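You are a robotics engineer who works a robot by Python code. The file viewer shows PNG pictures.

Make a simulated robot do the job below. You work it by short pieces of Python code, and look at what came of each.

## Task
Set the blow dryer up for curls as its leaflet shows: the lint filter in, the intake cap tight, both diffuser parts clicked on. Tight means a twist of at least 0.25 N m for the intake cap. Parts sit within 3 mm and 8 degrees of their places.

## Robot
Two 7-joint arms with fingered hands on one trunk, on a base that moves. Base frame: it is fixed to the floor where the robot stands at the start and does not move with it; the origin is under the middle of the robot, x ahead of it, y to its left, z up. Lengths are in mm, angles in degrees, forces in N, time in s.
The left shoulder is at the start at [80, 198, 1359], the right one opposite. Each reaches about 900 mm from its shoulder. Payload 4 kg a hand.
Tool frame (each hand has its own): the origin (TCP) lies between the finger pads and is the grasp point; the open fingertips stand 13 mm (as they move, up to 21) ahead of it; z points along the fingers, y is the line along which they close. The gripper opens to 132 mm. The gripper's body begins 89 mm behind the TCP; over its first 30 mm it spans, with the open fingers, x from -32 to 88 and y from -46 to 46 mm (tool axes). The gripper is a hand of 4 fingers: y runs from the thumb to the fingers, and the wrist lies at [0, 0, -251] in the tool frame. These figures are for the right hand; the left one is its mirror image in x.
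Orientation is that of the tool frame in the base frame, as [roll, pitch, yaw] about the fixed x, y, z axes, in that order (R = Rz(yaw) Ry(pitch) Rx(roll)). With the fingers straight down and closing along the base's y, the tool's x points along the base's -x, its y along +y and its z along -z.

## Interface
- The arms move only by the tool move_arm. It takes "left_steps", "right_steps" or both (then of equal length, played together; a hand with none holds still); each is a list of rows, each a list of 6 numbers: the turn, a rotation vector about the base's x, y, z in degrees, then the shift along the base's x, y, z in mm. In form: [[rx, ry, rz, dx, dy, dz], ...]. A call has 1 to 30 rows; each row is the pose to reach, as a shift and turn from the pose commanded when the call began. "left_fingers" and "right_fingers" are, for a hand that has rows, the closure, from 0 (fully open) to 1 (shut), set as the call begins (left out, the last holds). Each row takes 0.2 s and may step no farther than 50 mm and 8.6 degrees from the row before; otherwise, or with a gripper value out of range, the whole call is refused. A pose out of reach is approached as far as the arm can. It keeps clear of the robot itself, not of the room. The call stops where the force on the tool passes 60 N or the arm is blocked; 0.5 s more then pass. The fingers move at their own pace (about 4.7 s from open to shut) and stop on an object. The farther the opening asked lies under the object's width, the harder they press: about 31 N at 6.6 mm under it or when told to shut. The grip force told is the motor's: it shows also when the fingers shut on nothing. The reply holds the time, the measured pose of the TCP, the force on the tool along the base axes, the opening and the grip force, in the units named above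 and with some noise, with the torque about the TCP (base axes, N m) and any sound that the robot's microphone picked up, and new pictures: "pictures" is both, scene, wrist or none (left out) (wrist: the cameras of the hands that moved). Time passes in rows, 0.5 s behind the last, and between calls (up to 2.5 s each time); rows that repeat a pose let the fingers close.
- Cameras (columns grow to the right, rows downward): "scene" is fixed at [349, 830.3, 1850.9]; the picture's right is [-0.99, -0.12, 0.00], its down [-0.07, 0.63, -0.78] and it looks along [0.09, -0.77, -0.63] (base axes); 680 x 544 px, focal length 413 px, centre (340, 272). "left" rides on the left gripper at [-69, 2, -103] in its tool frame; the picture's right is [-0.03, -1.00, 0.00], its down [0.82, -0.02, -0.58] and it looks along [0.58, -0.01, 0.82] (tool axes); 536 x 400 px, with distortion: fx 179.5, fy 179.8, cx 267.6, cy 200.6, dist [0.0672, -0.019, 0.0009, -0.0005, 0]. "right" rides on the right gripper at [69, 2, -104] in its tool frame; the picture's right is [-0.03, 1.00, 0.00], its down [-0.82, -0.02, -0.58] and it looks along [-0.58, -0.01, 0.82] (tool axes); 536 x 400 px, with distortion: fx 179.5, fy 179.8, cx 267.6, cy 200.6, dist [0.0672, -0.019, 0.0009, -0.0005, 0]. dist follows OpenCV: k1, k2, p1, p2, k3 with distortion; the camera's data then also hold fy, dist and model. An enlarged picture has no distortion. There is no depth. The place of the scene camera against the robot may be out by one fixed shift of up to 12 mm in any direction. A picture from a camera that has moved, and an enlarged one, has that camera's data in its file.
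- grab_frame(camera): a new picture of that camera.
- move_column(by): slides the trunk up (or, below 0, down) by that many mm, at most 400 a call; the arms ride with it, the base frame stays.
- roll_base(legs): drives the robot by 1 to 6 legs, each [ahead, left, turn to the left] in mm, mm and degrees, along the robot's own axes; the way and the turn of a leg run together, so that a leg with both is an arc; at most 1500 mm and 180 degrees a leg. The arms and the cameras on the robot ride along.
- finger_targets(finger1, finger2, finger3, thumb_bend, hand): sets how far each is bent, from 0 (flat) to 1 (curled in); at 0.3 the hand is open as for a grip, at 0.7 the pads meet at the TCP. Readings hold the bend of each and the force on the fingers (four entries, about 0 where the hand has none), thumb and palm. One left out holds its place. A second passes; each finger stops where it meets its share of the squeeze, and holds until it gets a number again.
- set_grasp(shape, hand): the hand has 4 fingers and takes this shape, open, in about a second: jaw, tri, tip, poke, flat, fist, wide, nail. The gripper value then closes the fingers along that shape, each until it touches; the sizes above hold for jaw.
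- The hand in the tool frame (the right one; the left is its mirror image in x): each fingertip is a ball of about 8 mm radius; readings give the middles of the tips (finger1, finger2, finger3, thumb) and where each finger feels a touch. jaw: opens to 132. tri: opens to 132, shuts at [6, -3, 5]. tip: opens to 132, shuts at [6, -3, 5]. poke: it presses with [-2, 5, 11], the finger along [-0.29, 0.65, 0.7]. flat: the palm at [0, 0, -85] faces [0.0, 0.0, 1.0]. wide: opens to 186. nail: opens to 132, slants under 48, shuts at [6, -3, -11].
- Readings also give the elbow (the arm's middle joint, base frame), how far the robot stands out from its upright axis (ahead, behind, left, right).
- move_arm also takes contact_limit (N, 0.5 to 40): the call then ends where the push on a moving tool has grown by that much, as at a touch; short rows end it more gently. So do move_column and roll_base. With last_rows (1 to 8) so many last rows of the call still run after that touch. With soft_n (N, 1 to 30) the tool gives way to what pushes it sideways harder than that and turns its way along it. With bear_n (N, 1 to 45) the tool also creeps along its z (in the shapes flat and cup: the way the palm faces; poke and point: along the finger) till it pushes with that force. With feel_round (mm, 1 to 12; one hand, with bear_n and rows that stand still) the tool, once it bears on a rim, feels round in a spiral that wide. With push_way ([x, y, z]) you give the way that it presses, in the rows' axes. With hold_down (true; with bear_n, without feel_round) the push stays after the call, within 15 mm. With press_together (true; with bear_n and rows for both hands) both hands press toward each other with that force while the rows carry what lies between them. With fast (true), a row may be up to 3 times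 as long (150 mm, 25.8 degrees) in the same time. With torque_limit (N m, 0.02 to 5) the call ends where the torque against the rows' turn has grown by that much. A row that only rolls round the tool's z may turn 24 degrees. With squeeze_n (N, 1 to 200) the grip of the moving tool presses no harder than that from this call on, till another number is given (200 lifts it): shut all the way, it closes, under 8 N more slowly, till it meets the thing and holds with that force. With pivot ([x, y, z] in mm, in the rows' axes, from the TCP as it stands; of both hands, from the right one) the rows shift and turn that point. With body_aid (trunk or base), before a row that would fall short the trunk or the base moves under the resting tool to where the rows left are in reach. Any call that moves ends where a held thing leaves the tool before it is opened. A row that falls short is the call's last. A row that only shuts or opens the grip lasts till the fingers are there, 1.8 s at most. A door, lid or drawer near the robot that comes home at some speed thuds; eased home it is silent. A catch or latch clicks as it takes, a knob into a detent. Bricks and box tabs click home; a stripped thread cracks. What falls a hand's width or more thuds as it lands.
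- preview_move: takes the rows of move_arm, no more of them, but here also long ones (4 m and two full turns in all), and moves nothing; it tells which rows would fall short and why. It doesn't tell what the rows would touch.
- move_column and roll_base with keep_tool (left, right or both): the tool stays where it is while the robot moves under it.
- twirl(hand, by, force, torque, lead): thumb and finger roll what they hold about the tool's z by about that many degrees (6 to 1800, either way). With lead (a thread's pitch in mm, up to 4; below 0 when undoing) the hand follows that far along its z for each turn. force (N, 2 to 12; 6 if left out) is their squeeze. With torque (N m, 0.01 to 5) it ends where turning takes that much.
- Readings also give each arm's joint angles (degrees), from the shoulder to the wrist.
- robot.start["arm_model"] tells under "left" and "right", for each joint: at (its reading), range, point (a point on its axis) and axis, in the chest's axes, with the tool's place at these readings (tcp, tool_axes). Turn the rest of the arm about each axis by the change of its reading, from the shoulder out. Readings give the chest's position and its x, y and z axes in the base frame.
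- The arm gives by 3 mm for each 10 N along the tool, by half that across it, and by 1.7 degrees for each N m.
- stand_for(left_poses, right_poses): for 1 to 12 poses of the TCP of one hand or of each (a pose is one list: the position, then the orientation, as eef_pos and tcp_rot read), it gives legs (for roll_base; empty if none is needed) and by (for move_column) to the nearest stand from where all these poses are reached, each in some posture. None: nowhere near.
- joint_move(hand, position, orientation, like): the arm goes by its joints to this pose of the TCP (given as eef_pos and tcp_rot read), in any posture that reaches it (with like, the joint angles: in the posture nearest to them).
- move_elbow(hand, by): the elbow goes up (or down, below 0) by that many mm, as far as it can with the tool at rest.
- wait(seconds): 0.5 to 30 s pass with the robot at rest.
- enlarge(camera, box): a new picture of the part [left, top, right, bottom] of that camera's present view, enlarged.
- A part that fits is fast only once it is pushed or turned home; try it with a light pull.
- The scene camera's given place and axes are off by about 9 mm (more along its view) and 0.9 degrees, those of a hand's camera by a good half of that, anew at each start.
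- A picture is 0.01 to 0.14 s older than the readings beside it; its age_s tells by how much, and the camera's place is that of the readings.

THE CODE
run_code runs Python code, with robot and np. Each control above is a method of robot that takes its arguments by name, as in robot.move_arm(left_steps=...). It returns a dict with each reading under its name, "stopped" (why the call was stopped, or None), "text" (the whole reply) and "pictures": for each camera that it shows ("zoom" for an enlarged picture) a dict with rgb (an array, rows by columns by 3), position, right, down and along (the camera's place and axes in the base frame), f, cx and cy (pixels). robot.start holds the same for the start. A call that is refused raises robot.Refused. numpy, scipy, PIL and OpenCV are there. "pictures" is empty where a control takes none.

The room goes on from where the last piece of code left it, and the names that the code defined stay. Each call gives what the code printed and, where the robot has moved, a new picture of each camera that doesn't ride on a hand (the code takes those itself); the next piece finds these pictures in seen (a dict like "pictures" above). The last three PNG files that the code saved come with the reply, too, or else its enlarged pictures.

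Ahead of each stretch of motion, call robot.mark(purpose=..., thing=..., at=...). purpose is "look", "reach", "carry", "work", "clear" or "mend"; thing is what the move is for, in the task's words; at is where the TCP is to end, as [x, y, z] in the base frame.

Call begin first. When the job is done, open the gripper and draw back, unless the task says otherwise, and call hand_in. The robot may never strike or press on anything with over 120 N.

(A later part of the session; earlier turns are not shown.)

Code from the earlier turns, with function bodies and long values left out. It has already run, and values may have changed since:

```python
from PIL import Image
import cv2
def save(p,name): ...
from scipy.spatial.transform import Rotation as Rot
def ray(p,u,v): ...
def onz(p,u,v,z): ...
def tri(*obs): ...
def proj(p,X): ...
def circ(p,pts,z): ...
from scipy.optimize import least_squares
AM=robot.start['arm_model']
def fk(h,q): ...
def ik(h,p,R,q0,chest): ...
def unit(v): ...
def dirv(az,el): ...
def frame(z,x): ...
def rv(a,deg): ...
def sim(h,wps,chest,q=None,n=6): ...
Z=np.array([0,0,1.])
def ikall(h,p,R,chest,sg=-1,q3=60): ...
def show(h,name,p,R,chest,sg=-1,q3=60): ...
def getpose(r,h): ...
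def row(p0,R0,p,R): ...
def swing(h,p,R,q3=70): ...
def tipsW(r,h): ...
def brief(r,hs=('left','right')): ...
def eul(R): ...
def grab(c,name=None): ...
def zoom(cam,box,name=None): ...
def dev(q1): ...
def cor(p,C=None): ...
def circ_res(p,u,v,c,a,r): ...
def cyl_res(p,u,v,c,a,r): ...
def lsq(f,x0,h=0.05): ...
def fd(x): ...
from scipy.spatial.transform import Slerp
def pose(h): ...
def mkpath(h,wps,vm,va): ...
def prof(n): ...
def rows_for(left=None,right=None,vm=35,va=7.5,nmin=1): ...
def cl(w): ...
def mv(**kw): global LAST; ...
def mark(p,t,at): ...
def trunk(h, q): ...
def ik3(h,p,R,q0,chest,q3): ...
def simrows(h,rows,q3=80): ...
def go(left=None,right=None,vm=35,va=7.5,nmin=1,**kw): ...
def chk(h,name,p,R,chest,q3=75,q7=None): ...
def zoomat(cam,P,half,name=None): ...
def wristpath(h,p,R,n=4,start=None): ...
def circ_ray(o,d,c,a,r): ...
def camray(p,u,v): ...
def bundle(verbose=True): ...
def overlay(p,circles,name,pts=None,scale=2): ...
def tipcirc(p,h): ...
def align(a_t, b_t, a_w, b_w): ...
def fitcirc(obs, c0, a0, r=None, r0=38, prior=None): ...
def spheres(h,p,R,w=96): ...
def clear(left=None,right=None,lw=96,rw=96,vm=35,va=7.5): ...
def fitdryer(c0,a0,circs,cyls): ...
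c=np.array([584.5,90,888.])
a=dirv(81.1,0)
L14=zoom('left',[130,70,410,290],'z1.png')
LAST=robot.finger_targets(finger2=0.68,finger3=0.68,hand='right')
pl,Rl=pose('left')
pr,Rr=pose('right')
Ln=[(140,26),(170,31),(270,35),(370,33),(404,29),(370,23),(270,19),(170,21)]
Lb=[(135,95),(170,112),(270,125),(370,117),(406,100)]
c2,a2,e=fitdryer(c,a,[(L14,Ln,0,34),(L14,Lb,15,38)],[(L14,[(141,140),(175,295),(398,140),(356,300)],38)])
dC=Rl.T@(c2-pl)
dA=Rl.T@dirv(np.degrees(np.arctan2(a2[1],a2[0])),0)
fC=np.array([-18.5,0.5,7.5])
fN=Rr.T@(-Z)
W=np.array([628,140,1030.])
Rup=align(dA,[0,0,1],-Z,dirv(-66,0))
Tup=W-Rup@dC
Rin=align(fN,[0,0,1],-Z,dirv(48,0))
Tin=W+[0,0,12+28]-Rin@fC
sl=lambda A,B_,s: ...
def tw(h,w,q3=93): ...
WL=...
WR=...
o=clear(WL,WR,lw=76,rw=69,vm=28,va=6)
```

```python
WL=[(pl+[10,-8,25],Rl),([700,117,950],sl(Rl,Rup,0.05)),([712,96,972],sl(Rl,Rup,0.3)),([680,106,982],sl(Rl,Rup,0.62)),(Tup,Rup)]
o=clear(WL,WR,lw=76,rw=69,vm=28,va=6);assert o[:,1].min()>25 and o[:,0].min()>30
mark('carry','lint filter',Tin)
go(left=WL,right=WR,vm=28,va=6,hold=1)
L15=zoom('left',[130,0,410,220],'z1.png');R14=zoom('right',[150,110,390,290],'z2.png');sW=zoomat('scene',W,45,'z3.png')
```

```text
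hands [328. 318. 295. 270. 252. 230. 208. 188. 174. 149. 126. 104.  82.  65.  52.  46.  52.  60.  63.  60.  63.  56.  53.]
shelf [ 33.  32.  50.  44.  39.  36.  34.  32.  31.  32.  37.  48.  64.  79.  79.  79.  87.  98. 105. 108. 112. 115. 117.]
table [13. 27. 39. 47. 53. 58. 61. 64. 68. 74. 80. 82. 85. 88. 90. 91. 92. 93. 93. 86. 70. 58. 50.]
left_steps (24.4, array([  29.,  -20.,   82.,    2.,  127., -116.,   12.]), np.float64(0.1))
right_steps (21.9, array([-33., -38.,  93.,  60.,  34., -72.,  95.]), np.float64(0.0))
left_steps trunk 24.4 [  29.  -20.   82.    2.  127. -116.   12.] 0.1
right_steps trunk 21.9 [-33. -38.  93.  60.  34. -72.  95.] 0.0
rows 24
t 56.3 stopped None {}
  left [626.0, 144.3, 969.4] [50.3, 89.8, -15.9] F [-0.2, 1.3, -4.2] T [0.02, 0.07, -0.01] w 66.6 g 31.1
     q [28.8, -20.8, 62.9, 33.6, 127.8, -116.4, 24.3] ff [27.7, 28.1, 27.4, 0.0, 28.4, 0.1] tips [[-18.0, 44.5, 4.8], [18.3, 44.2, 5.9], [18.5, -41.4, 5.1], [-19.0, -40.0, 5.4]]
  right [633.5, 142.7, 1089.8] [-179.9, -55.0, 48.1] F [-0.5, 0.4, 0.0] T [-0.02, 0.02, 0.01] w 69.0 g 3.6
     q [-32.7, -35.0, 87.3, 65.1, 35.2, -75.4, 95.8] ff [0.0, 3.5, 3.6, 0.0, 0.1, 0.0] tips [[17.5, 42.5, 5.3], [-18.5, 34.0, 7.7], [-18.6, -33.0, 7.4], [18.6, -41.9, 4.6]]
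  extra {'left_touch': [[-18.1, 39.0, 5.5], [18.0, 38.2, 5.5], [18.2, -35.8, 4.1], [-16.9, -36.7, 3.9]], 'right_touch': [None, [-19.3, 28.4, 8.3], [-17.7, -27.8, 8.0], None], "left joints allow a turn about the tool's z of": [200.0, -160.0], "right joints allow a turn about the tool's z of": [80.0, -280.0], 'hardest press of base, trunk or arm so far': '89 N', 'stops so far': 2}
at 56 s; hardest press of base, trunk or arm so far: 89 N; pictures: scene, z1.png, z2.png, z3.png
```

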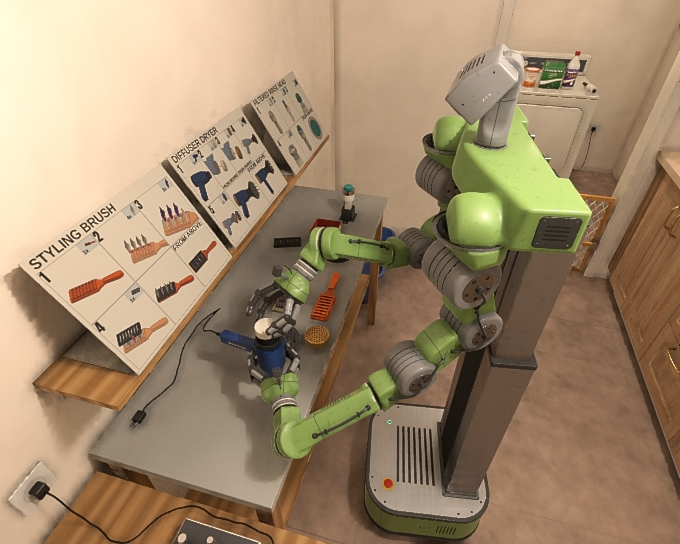

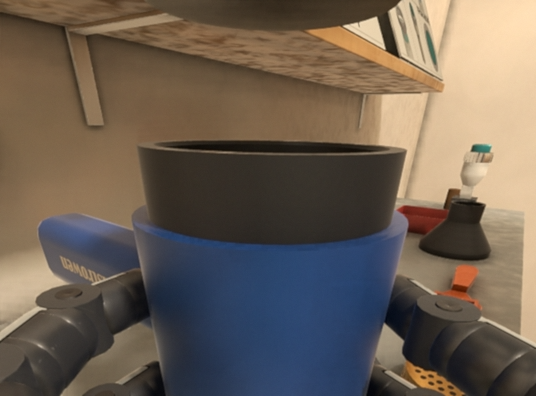

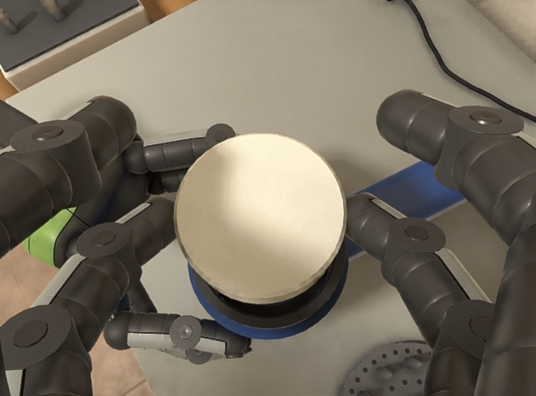

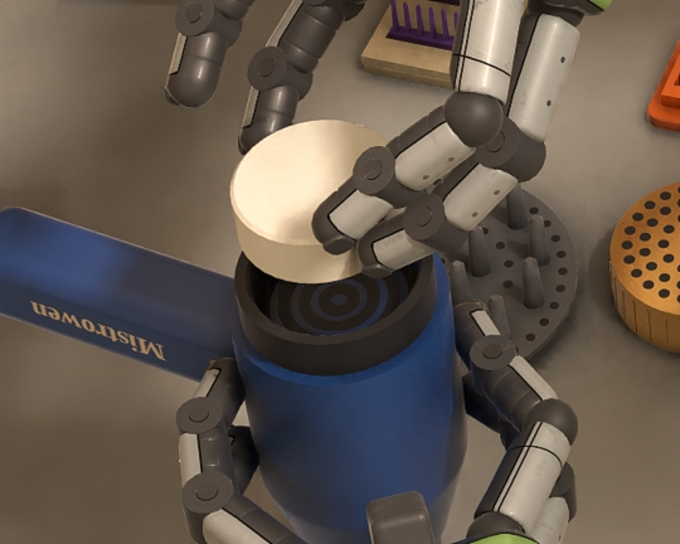

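```python
L16=zoom('left',[180,0,370,140],'z1.png');R15=zoom('right',[205,165,345,270],'z2.png');sW=zoomat('scene',W+[0,0,15],24,'z3.png')
```

```text
at 56 s; hardest press of base, trunk or arm so far: 89 N; pictures: z1.png, z2.png, z3.png
```

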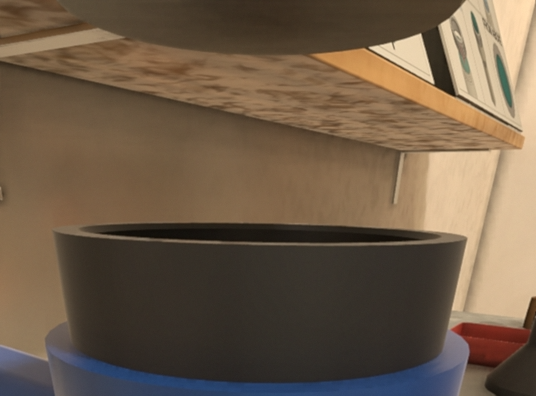

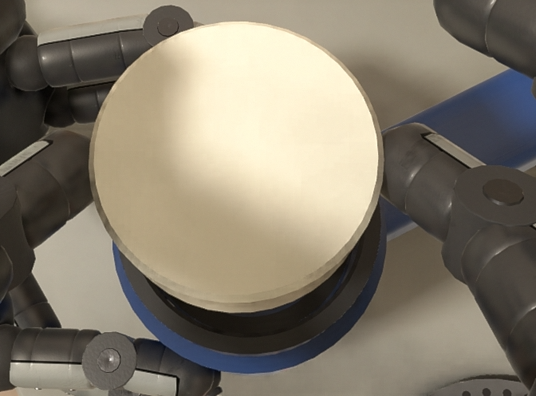

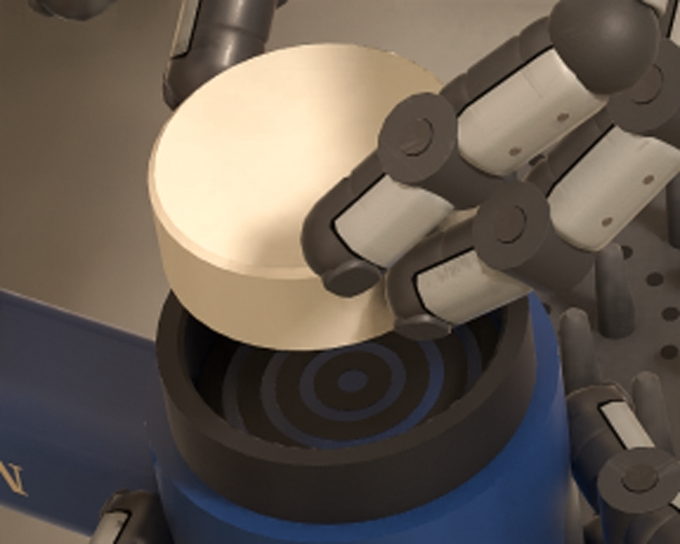

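```python
def relfit(A,Bb,cA,cB,aA=None,aB=None,sig_cam=2.0,tilt=2.0,verbose=True):
    # A, Bb: lists of (picture, points, offset along axis, radius); every camera may be off by a common shift
    aA=-Z if aA is None else aA;aB=-Z if aB is None else aB
    cams=sorted({p['cam'] for p,*_ in A+Bb});rs=[[(ray(cor(p),u,v),cams.index(p['cam']),off,rr) for p,l,off,rr in O for u,v in l] for O in (A,Bb)]
    def ax(a,t): return unit(a+np.array([t[0],t[1],0]))
    def f(x):
        r=[];S=x[10:].reshape(-1,3)
        for k,a0 in enumerate((aA,aB)):
            cc=x[5*k:5*k+3];a=ax(a0,x[5*k+3:5*k+5])
            for (o,d),ci,off,rr in rs[k]:
                r.append((circ_ray(o+S[ci],d,cc+a*off,a,rr) if off is not None else abs((cc-o-S[ci])@unit(np.cross(d,a)))-rr)/0.3)
        return np.r_[r,S.ravel()/sig_cam,x[[3,4,8,9]]/np.radians(tilt)]
    s=least_squares(f,np.r_[cA,0,0,cB,0,0,np.zeros(3*len(cams))],x_scale=[1,1,1,.02,.02]*2+[1]*3*len(cams),loss='soft_l1');x=s.x
    if verbose: print('A',x[:3],np.degrees(x[3:5]),'B',x[5:8],np.degrees(x[8:10]),'B-A',x[5:8]-x[:3],'\ncams',cams,x[10:],'\nres',s.fun[:len(rs[0])+len(rs[1])]*0.3)
    return x[:3],ax(aA,x[3:5]),x[5:8],ax(aB,x[8:10])
neck=[(L16,[(54,231),(120,239),(260,244),(400,243),(467,238),(400,228),(260,223),(120,223)],0,34),
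 (L16,[(45,340),(90,370),(160,388),(400,385),(469,350)],15,38),
 (R15,[(125,272),(170,330),(245,355),(320,332),(370,272),(382,225)],0,34),(R15,[(116,270),(160,341),(250,373),(335,343),(380,272)],15,38),
 (sW,[(156,345),(185,420),(250,457),(320,463),(420,437),(500,377),(530,310)],0,34),(sW,[(180,345),(205,407),(260,439),(320,447),(410,423),(480,368),(505,310)],0,29.3)]
filt=[(R15,[(89,165),(125,70),(235,22),(340,62),(384,165),(345,262),(240,303),(130,258)],-17,28.9),
 (sW,[(148,178),(175,112),(250,58),(335,43),(410,62),(190,250),(280,279)],-17,28.9),(sW,[(170,292),(220,335),(300,351),(370,338)],-0.5,28.6),
 (L16,[(70,12),(140,42),(260,55),(380,44),(450,15)],-0.3,28.3)]
nC,nA,fB,fA=relfit(neck,filt,W,W+[0,0,28])
```

```text
A [ 630.4  139.8 1029.7] [0.4 0.8] B [ 630.6  142.2 1057.1] [-1.1  0.7] B-A [ 0.2  2.4 27.4] 
cams ['left', 'right', 'scene'] [ 0.4 -1.   1.6 -0.5  0.7  0.2  0.1  0.2 -2. ] 
res [ 0.1 -0.6 -0.8 -1.2  1.   1.8  1.4  0.7 -0.3  0.3  0.7 -0.  -0.  -0.2  0.1  0.2 -0.2 -0.3  0.2 -0.1  0.2  0.3  0.3 -0.3 -0.6  0.3  0.4 -0.2 -0.9 -0.7  0.2
 -0.2  0.6  0.6  0.5 -0.4 -0.4  0.3 -0.1  0.2  0.1 -0.1 -0.2  0.4 -0.2 -0.4 -0.9 -0.2  0.7  0.7  0.  -1.5 -0.7  0.2  0.5  0.8  0.8 -0.1  0.2  0.   0.1 -0.2]
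at 56 s; hardest press of base, trunk or arm so far: 89 N; pictures: none, as the robot has not moved
```

```python
pr,Rr=pose('right');T=pr+[-0.2,-2.4,-23.5]
mark('carry','lint filter',T+[0,0,-9])
go(right=[(T,Rr)],vm=10,hold=2)
L16=zoom('left',[180,0,370,140],'z1.png');R15=zoom('right',[195,160,355,280],'z2.png');sW=zoomat('scene',W+[0,0,5],24,'z3.png')
```

```text
right_steps trunk 86.7 [-32. -40.  93.  58.  34. -68.  91.] 0.0
rows 5
t 57.4 stopped None {}
  right [631.0, 141.3, 1067.4] [-179.9, -55.0, 48.2] F [-0.5, 0.2, -0.2] T [0.0, -0.01, 0.01] w 69.0 g 3.4
     q [-32.6, -36.2, 84.7, 65.8, 34.5, -71.7, 93.5] ff [0.0, 3.5, 3.5, 0.1, 0.0, 0.1] tips [[17.5, 42.5, 5.3], [-18.5, 34.0, 7.7], [-18.6, -33.0, 7.4], [18.6, -41.9, 4.6]]
  extra {'left_mean force': [0.21, -0.26, -4.18], 'left_touch': [[-17.1, 39.7, 4.8], [18.4, 39.4, 6.1], [17.9, -36.2, 4.0], [-17.3, -36.3, 4.0]], 'right_mean force': [0.18, 0.15, 0.21], 'right_touch': [None, [-18.9, 27.6, 7.9], [-17.6, -28.3, 8.2], None], "right joints allow a turn about the tool's z of": [80.0, -270.0], 'hardest press of base, trunk or arm so far': '89 N', 'stops so far': 2}
at 57 s; hardest press of base, trunk or arm so far: 89 N; pictures: scene, z1.png, z2.png, z3.png
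```

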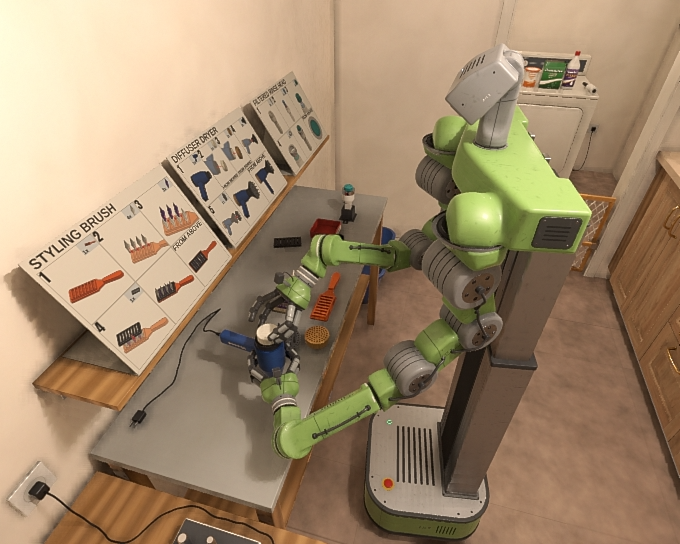

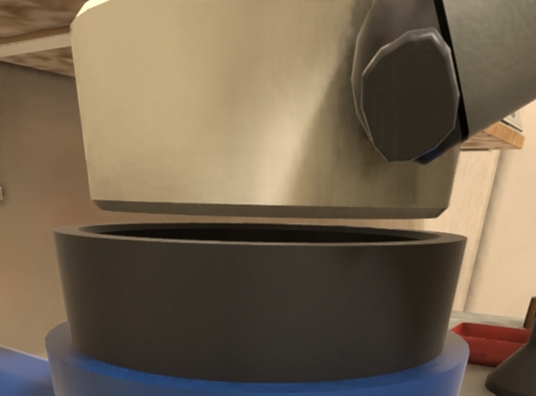

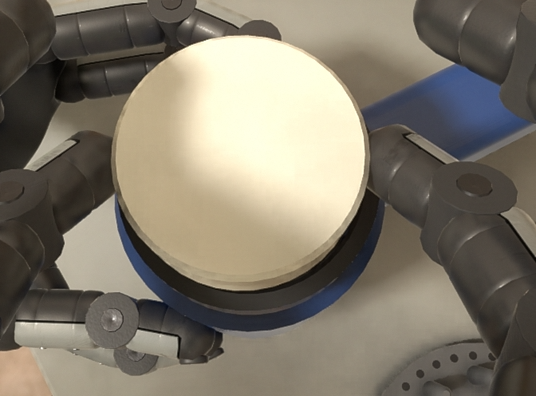

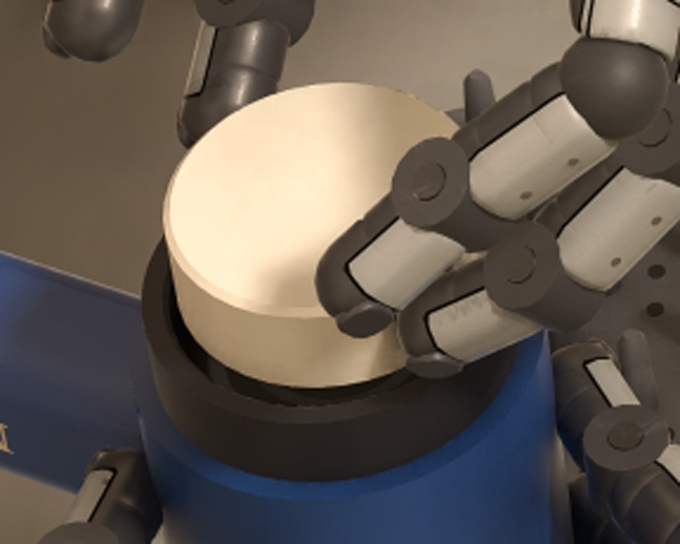

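```python
neck=[(L16,[(54,233),(467,240),(69,335),(446,345)],None,34),
 (R15,[(135,240),(175,292),(250,315),(320,295),(368,240),(378,205)],0,34),(R15,[(120,235),(160,297),(250,331),(335,303),(380,235)],15,38),
 (sW,[(141,300),(170,375),(235,413),(305,420),(385,404)],0,34),(sW,[(165,305),(190,363),(245,397),(305,405),(385,387)],0,29.3)]
filt=[(R15,[(111,160),(143,77),(240,36),(332,72),(370,160),(335,248),(243,282),(147,243)],-17,28.9),
 (sW,[(163,218),(190,152),(265,98),(350,83),(425,102),(205,290),(295,317)],-17,28.9),(sW,[(183,330),(235,372),(315,387),(385,374)],-0.5,28.6),
 (L16,[(73,60),(89,195),(448,203),(457,160)],None,28.9)]
nC,nA,fB,fA=relfit(neck,filt,W,W+[0,0,4],tilt=1)
print(L16['right'],R15['right'])
```

```text
A [ 630.6  138.6 1029.3] [-1.   1.8] B [ 628.9  139.5 1035.1] [0.5 0.3] B-A [-1.7  0.9  5.8] 
cams ['left', 'right', 'scene'] [-0.5 -0.5 -0.4  0.3  0.9  1.3  0.1 -0.3 -0.8] 
res [ 0.1  0.1  0.2  0.4 -0.7  0.5  0.5  0.2 -0.3 -0.6  0.  -0.1 -0.1  0.2  0.1 -0.1 -0.1 -0.1 -0.4 -0.7  0.3  0.3  0.5  0.4 -0.1  0.   0.4  0.  -0.2 -0.   0.7
 -0.3 -0.5 -0.4 -0.4  0.2  0.3  0.1 -1.  -1.1  0.8  0.6  0.5  0.4 -0.1 -0.2 -0.3 -0.3]
[-0.9 -0.4  0. ] [ 0.7 -0.7 -0. ]
at 57 s; hardest press of base, trunk or arm so far: 89 N; pictures: none, as the robot has not moved
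```

```python
mv(right_steps=[[0,0,0,1.6,-0.6,-d] for d in (1,2.5,4,5.5,7,8.5,10,11.5)],contact_limit=2.5);brief(LAST,['left'])
L17=zoom('left',[180,0,370,140],'z1.png');R16=zoom('right',[195,160,355,280],'z2.png');sW2=zoomat('scene',W+[0,0,5],24,'z3.png')
```

```text
t 59.3 stopped stopped in row 7 (right hand): the force on the tool changed by as much as was asked; the commanded pose now lies on the row's line, as far along as the tool got {}
  right [633.2, 141.0, 1060.2] [179.9, -55.0, 48.2] F [-0.3, -0.9, 0.9] T [-0.04, -0.01, 0.0] w 69.0 g 4.0
     q [-32.4, -35.8, 84.0, 65.3, 34.5, -70.8, 92.8] ff [0.0, 3.8, 3.9, 0.1, 0.1, 0.0] tips [[17.5, 42.5, 5.3], [-18.5, 34.0, 7.7], [-18.6, -33.0, 7.4], [18.6, -41.9, 4.6]]
  extra {'left_touch': [[-17.7, 38.2, 4.7], [17.2, 39.1, 5.5], [18.1, -35.7, 4.0], [-18.5, -35.9, 3.7]], 'right_touch': [None, [-19.2, 27.8, 7.7], [-17.5, -27.3, 7.6], None], "right joints allow a turn about the tool's z of": [80.0, -270.0], 'hardest press of base, trunk or arm so far': '89 N', 'stops so far': 2, 'stopped in row 7 (right hand)': "the force on the tool changed by as much as was asked; the commanded pose now lies on the row's line, as far along as the tool got"}
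t 59.3 stopped stopped in row 7 (right hand): the force on the tool changed by as much as was asked; the commanded pose now lies on the row's line, as far along as the tool got {}
  left [626.2, 145.2, 969.9] [60.6, 89.9, -5.6] F [0.8, -0.2, -5.8] T [0.05, 0.13, 0.03] w 66.6 g 31.1
     q [28.8, -20.7, 62.8, 33.6, 127.8, -116.4, 24.1] ff [27.6, 28.2, 27.4, 0.0, 28.5, 0.0] tips [[-18.0, 44.5, 4.8], [18.3, 44.2, 5.9], [18.5, -41.4, 5.1], [-17.5, -40.6, 5.0]]
  extra {'left_touch': [[-17.7, 38.2, 4.7], [17.2, 39.1, 5.5], [18.1, -35.7, 4.0], [-18.5, -35.9, 3.7]], 'right_touch': [None, [-19.2, 27.8, 7.7], [-17.5, -27.3, 7.6], None], "right joints allow a turn about the tool's z of": [80.0, -270.0], 'hardest press of base, trunk or arm so far': '89 N', 'stops so far': 2, 'stopped in row 7 (right hand)': "the force on the tool changed by as much as was asked; the commanded pose now lies on the row's line, as far along as the tool got"}
at 59 s; hardest press of base, trunk or arm so far: 89 N; pictures: scene, z1.png, z2.png, z3.png
```

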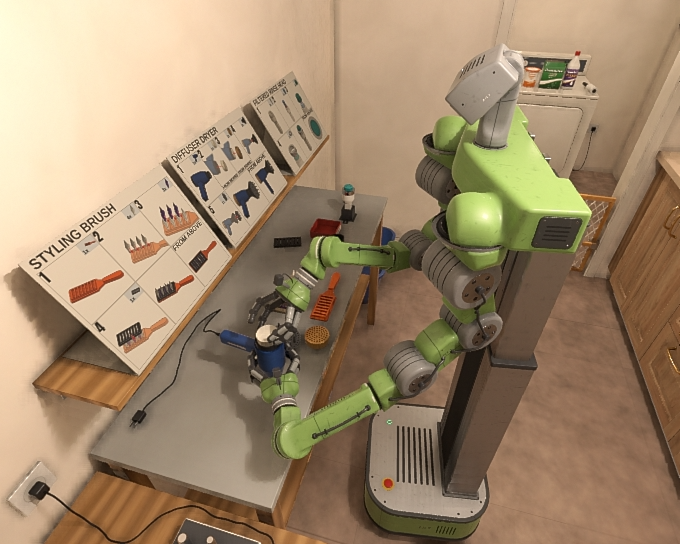

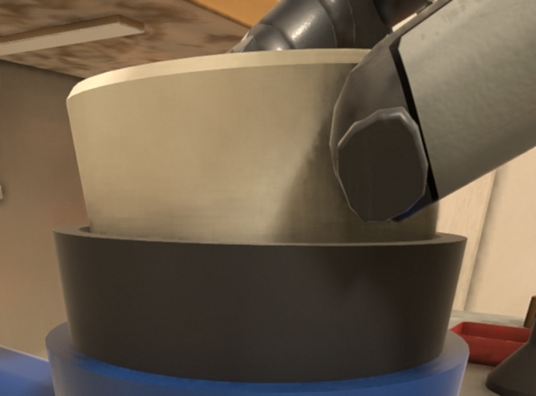

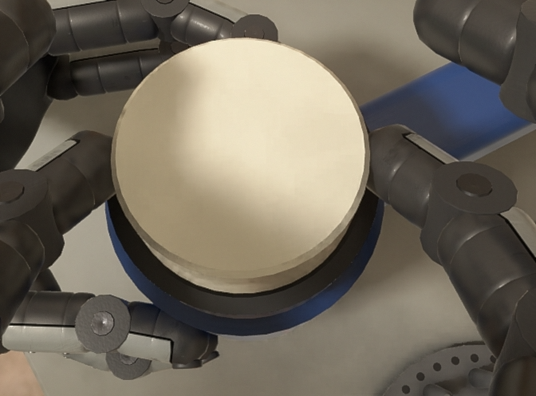

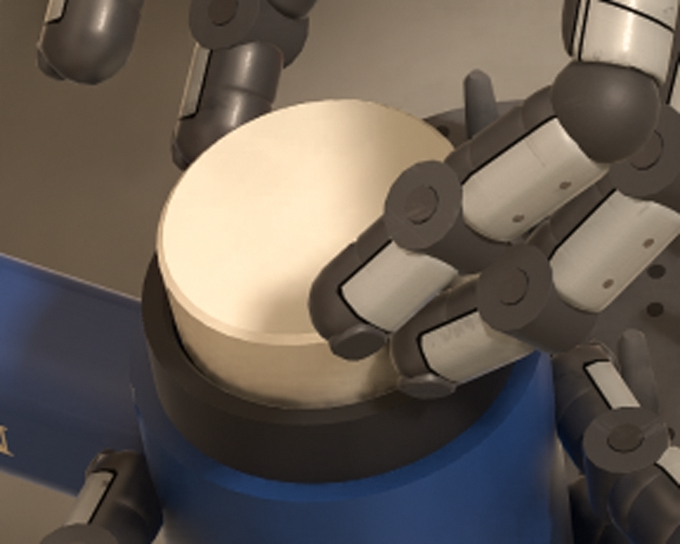

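```python
neck=[(L17,[(54,233),(467,240),(69,335),(446,345)],None,34),
 (R16,[(125,245),(168,298),(245,319),(318,297),(363,245)],0,34),(R16,[(110,238),(155,303),(245,335),(330,308),(378,238)],15,38),
 (sW2,[(141,300),(170,375),(235,414),(305,422),(385,406)],0,34)]
filt=[(R16,[(111,160),(143,79),(240,38),(332,74),(370,160),(335,245),(243,278),(147,240)],-17,28.9),
 (sW2,[(157,240),(184,172),(260,115),(345,99),(420,117),(200,315),(290,344)],-17,28.9),
 (L17,[(68,105),(89,225),(438,215)],None,28.9),(L17,[(110,85),(200,71),(300,63),(350,63)],-17,28.9)]
nC,nA,fB,fA=relfit(neck,filt,W,W+[0,0,-2],tilt=6)
```

```text
A [ 630.4  137.9 1027.2] [-1.3  1.9] B [ 629.7  138.3 1028.3] [-2.9 -1.6] B-A [-0.7  0.4  1.1] 
cams ['left', 'right', 'scene'] [ 0.4 -0.5 -0.1  0.2 -0.3  1.  -0.6  0.9 -0.8] 
res [ 0.1  0.1  0.3  0.2 -0.3  0.8  0.5  0.2 -0.6  0.2 -0.2 -0.2  0.2  0.1  0.2  0.   0.2  0.1 -0.2 -0.1  0.2  0.1 -0.3 -0.2  0.3 -0.6 -0.7 -0.2 -0.1  0.2  0.
 -0.2 -0.7  0.2 -0.2 -0.1 -0.4 -0.1 -0.1  0.1  0.1]
at 59 s; hardest press of base, trunk or arm so far: 89 N; pictures: none, as the robot has not moved
```

```python
pr,Rr=pose('right');d=dirv(48,0);w=4*np.cross(-Z,d);pv=[float(x) for x in Rr@fC]
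rows=[list(w*s)+list(d*0.8*s+[0,0,-dz]) for s,dz in ((0.5,-0.3),(1,0),(1,1),(1,2),(1,3),(1,4))]
mv(right_steps=rows,pivot=pv,contact_limit=3);brief(LAST,['left'])
L17=zoom('left',[180,0,370,140],'z1.png');R16=zoom('right',[195,160,355,280],'z2.png');sW2=zoomat('scene',W+[0,0,5],24,'z3.png')
```

```text
t 60.7 stopped None {}
  right [630.8, 139.9, 1059.7] [179.8, -59.2, 48.2] F [0.2, 0.0, 3.3] T [0.02, 0.04, -0.02] w 69.0 g 3.9
     q [-32.0, -38.0, 81.4, 68.5, 34.4, -64.4, 88.9] ff [0.0, 3.7, 3.8, 0.1, 0.0, 0.0] tips [[17.5, 42.5, 5.3], [-18.5, 34.0, 7.7], [-18.6, -33.0, 7.4], [18.6, -41.9, 4.6]]
  extra {'left_touch': [[-17.7, 39.6, 5.6], [18.6, 39.1, 6.3], [18.0, -36.1, 3.9], [-17.4, -36.4, 3.6]], 'right_touch': [None, [-18.8, 27.7, 7.4], [-17.8, -27.7, 7.9], None], "right joints allow a turn about the tool's z of": [80.0, -270.0], 'hardest press of base, trunk or arm so far': '89 N', 'stops so far': 2}
t 60.7 stopped None {}
  left [626.3, 143.9, 967.8] [68.2, 89.8, 2.2] F [0.4, -0.9, -7.4] T [0.1, 0.09, 0.01] w 66.6 g 31.1
     q [28.8, -20.7, 62.7, 33.5, 127.7, -116.4, 24.1] ff [27.6, 28.2, 27.4, 0.0, 28.9, 0.0] tips [[-18.0, 44.5, 4.8], [18.3, 44.2, 5.9], [18.5, -41.4, 5.1], [-18.3, -40.0, 3.9]]
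  extra {'left_touch': [[-17.7, 39.6, 5.6], [18.6, 39.1, 6.3], [18.0, -36.1, 3.9], [-17.4, -36.4, 3.6]], 'right_touch': [None, [-18.8, 27.7, 7.4], [-17.8, -27.7, 7.9], None], "right joints allow a turn about the tool's z of": [80.0, -270.0], 'hardest press of base, trunk or arm so far': '89 N', 'stops so far': 2}
at 61 s; hardest press of base, trunk or arm so far: 89 N; pictures: scene, z1.png, z2.png, z3.png
```

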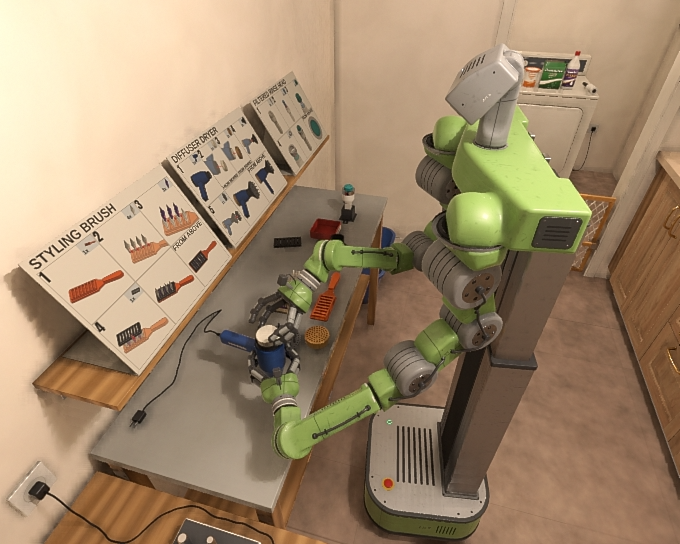

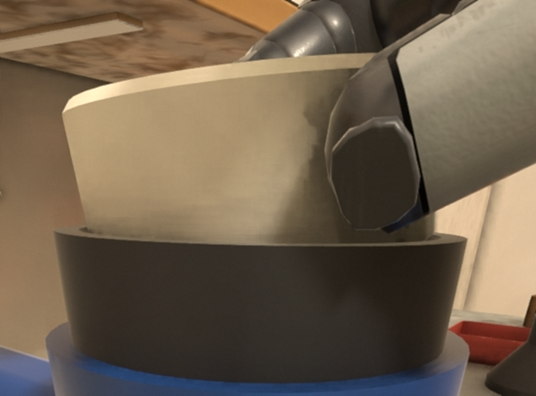

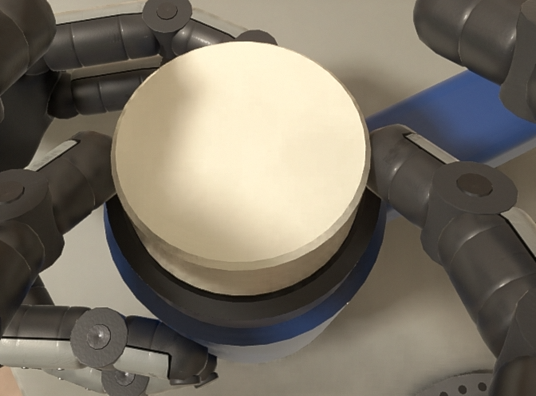

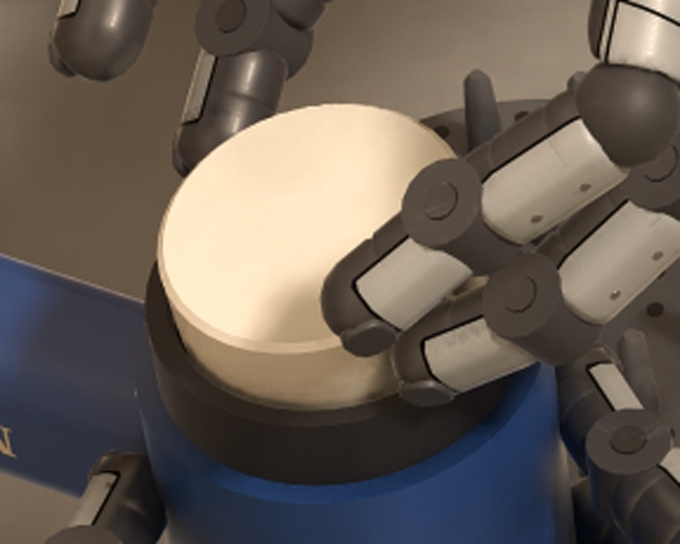

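```python
def bright(p,name,g=0.5,scale=2):
    im=(255*(p['rgb']/255.)**g).astype(np.uint8);im=cv2.resize(im,None,fx=scale,fy=scale,interpolation=cv2.INTER_CUBIC);Image.fromarray(im).save(name)
R17=zoom('right',[220,195,316,267]);bright(R17,'z1.png');bright(sW2,'z2.png',scale=1.5);bright(L17,'z3.png')
```

```text
at 61 s; hardest press of base, trunk or arm so far: 89 N; pictures: z1.png, z2.png, z3.png
```

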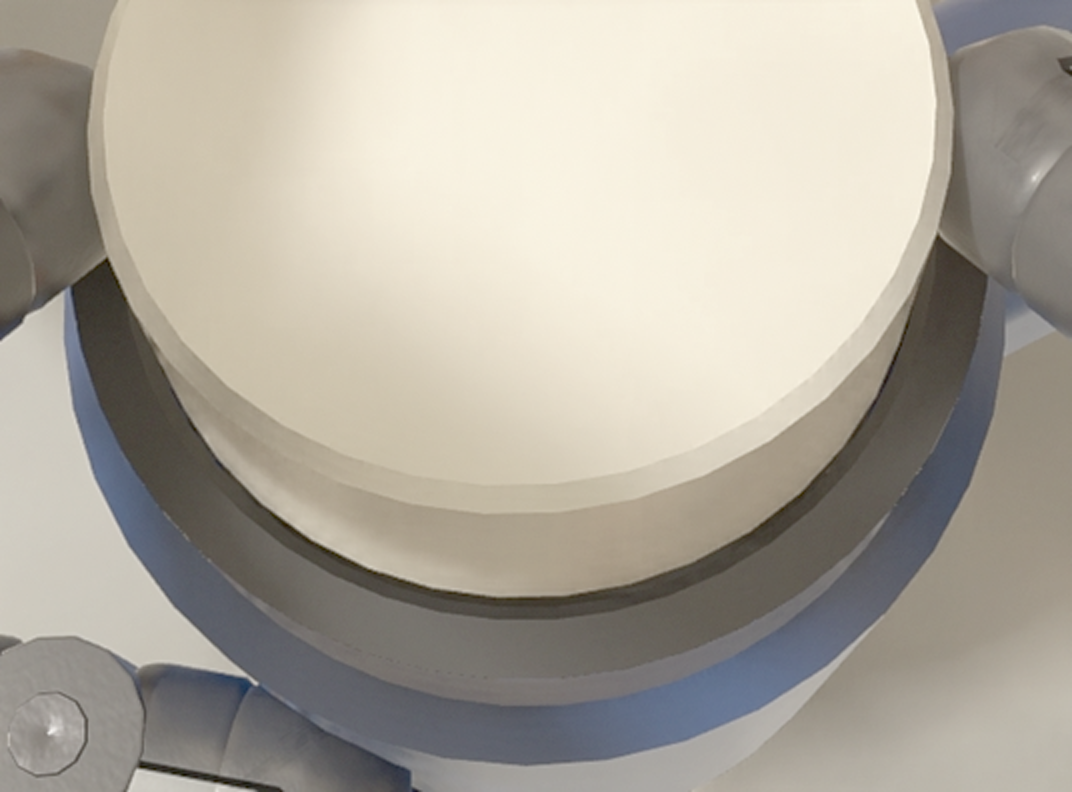

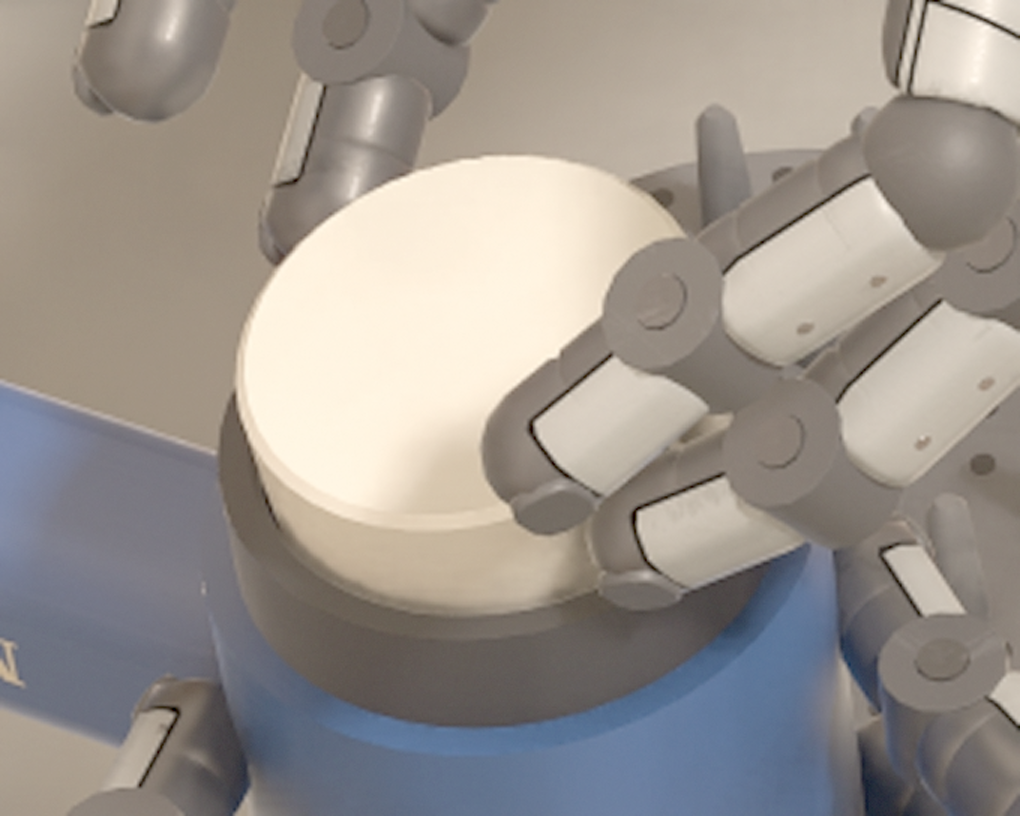

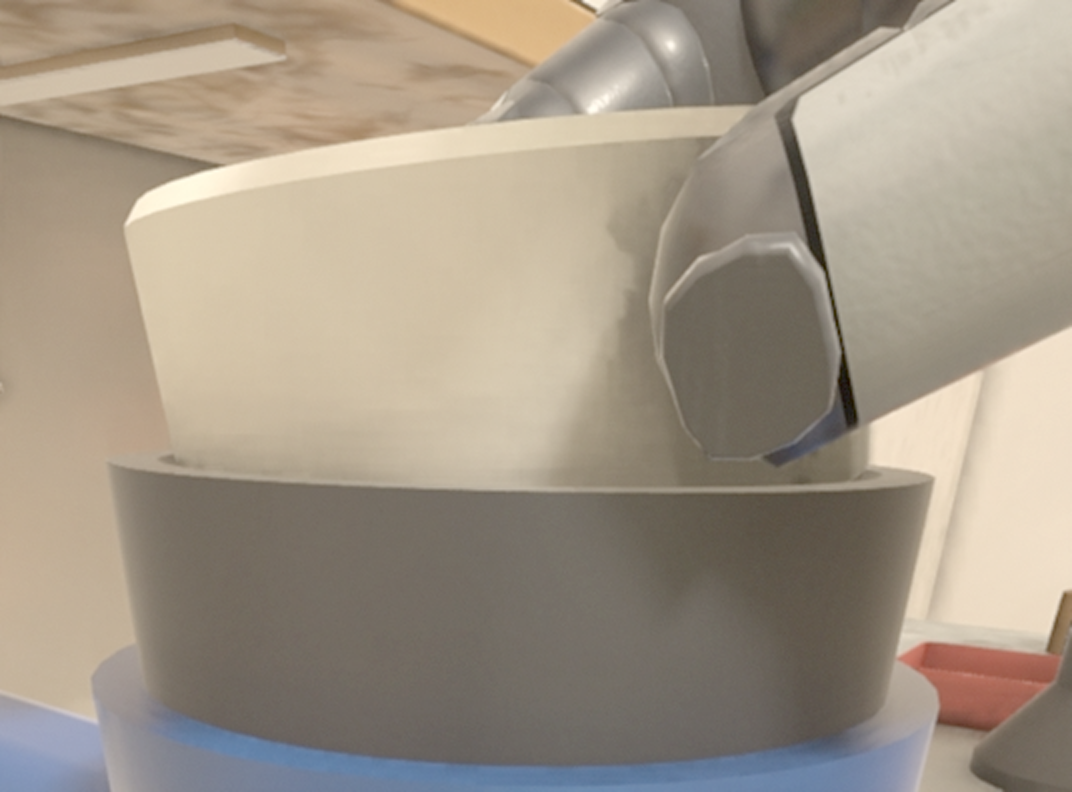

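```python
pr,Rr=pose('right');w=5*np.cross(-Z,d);pv=[float(x) for x in Rr@fC-29*d-12*Z]
mark('mend','lint filter',pr)
rows=[list(w*s)+list(d*0.4*s+[0,0,dz]) for s,dz in ((0.2,1.3),(0.6,1.6),(1,1.6),(1,1.6),(1,1.6))]
mv(right_steps=rows,pivot=pv)
L17=zoom('left',[180,0,370,140],'z1.png');R17=zoom('right',[220,195,316,267]);bright(R17,'z2.png');sW2=zoomat('scene',W+[0,0,5],24,'z3.png')
```

```text
t 61.8 stopped None {}
  right [629.6, 138.9, 1061.4] [179.7, -63.9, 48.5] F [1.1, 0.2, 0.9] T [0.01, 0.03, 0.01] w 69.0 g 3.4
     q [-31.4, -40.2, 78.4, 72.1, 35.3, -57.2, 84.1] ff [0.0, 3.9, 3.5, 0.0, 0.1, 0.0] tips [[17.5, 42.5, 5.3], [-18.5, 34.0, 7.7], [-18.6, -33.0, 7.4], [18.6, -41.9, 4.6]]
  extra {'left_mean force': [-0.55, -0.09, -4.9], 'left_touch': [[-18.3, 39.1, 4.3], [18.2, 39.0, 6.3], [17.6, -35.7, 3.8], [-17.9, -35.8, 3.7]], 'right_mean force': [0.0, 0.43, 1.18], 'right_touch': [None, [-18.9, 28.3, 7.8], [-18.4, -27.9, 8.2], None], "right joints allow a turn about the tool's z of": [90.0, -260.0], 'hardest press of base, trunk or arm so far': '89 N', 'stops so far': 2}
at 62 s; hardest press of base, trunk or arm so far: 89 N; pictures: scene, z1.png, z2.png, z3.png
```

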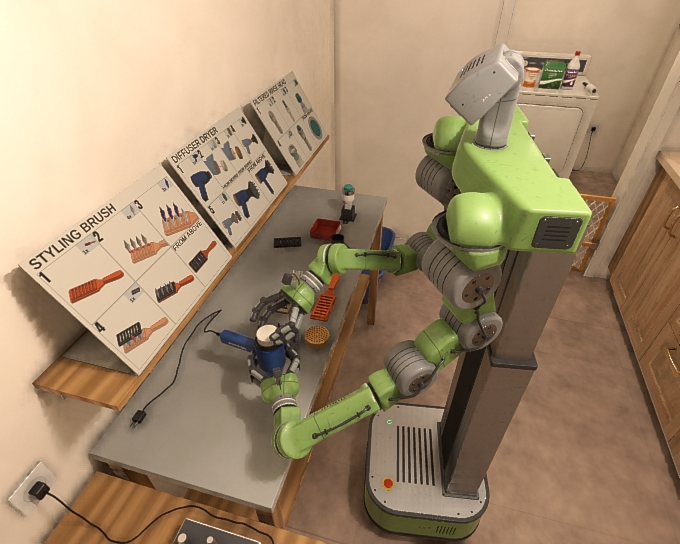

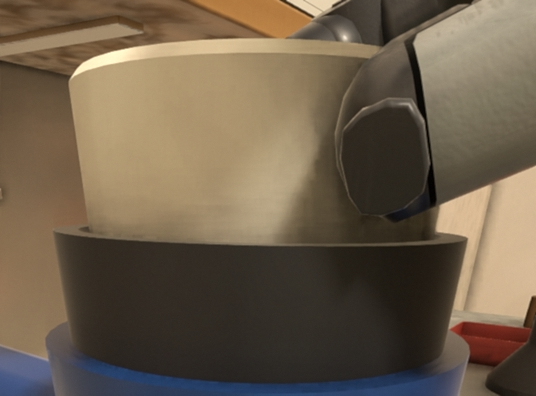

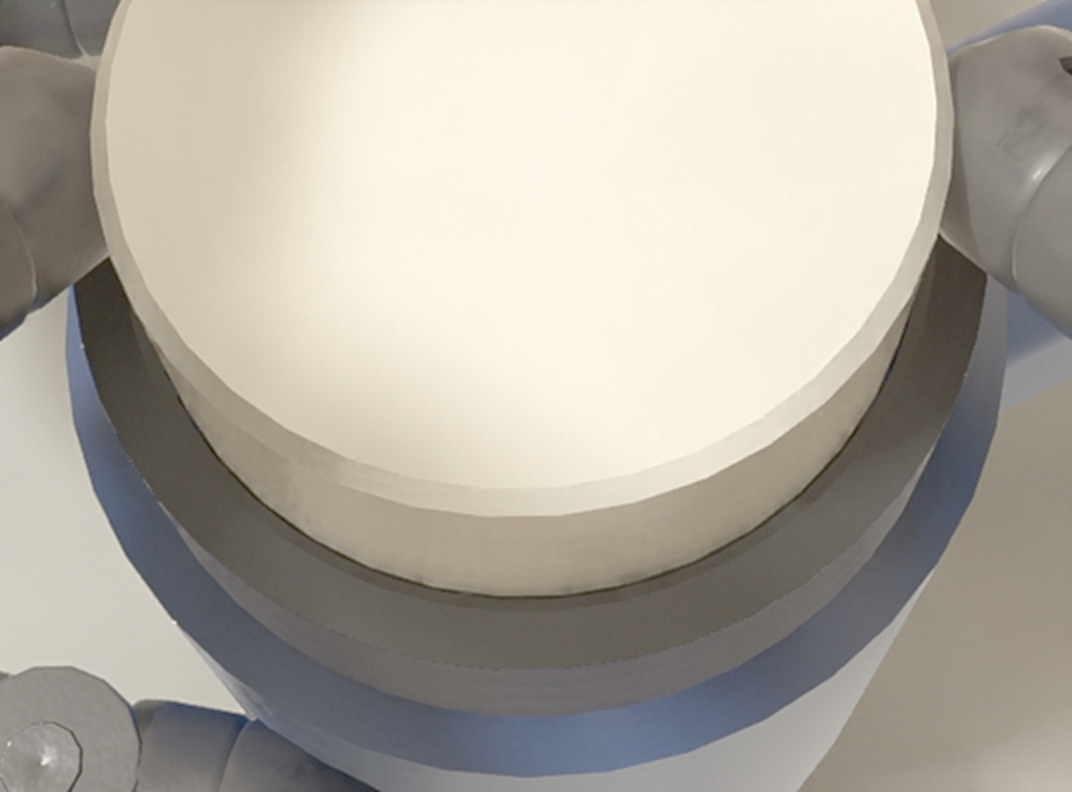

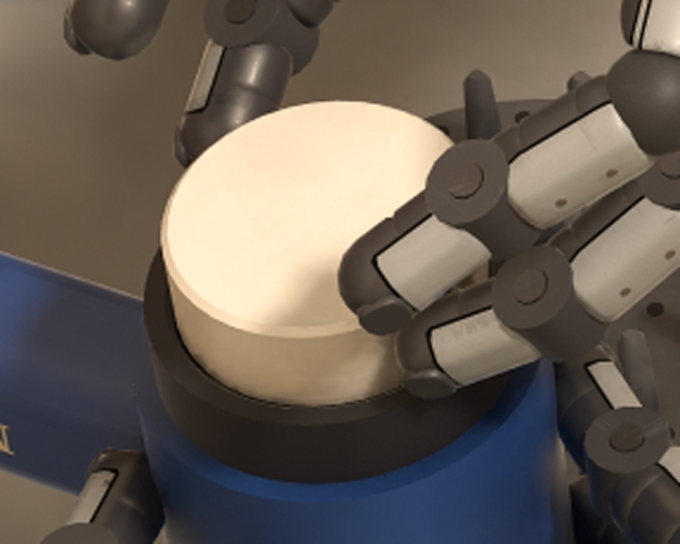

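```python
mark('work','lint filter',pose('right')[0]+[0,0,-5])
mv(right_steps=[[0,0,0,0,0,-z] for z in (1.5,3,4.5,5.5,5.5,5.5)],contact_limit=4)
L17=zoom('left',[180,0,370,140],'z1.png');R17=zoom('right',[220,195,316,267]);bright(R17,'z2.png');sW2=zoomat('scene',W+[0,0,5],24,'z3.png')
```

```text
t 63.2 stopped None {}
  right [629.5, 139.8, 1057.5] [179.7, -64.1, 48.5] F [1.4, 1.2, 3.8] T [0.0, 0.02, 0.03] w 69.0 g 3.7
     q [-31.4, -40.2, 77.9, 72.1, 35.2, -56.4, 83.6] ff [0.0, 4.0, 3.5, 0.1, 0.0, 0.0] tips [[17.5, 42.5, 5.3], [-18.5, 34.0, 7.7], [-18.6, -33.0, 7.4], [18.6, -41.9, 4.6]]
  extra {'left_mean force': [-1.57, -0.04, -8.42], 'left_touch': [[-17.9, 38.8, 5.3], [18.0, 38.4, 6.6], [18.4, -36.3, 3.9], [-17.5, -35.1, 3.8]], 'right_mean force': [0.8, 0.01, 4.33], 'right_touch': [None, [-19.0, 28.2, 8.4], [-18.4, -28.5, 8.2], None], "right joints allow a turn about the tool's z of": [90.0, -260.0], 'hardest press of base, trunk or arm so far': '89 N', 'stops so far': 2}
at 63 s; hardest press of base, trunk or arm so far: 89 N; pictures: scene, z1.png, z2.png, z3.png
```

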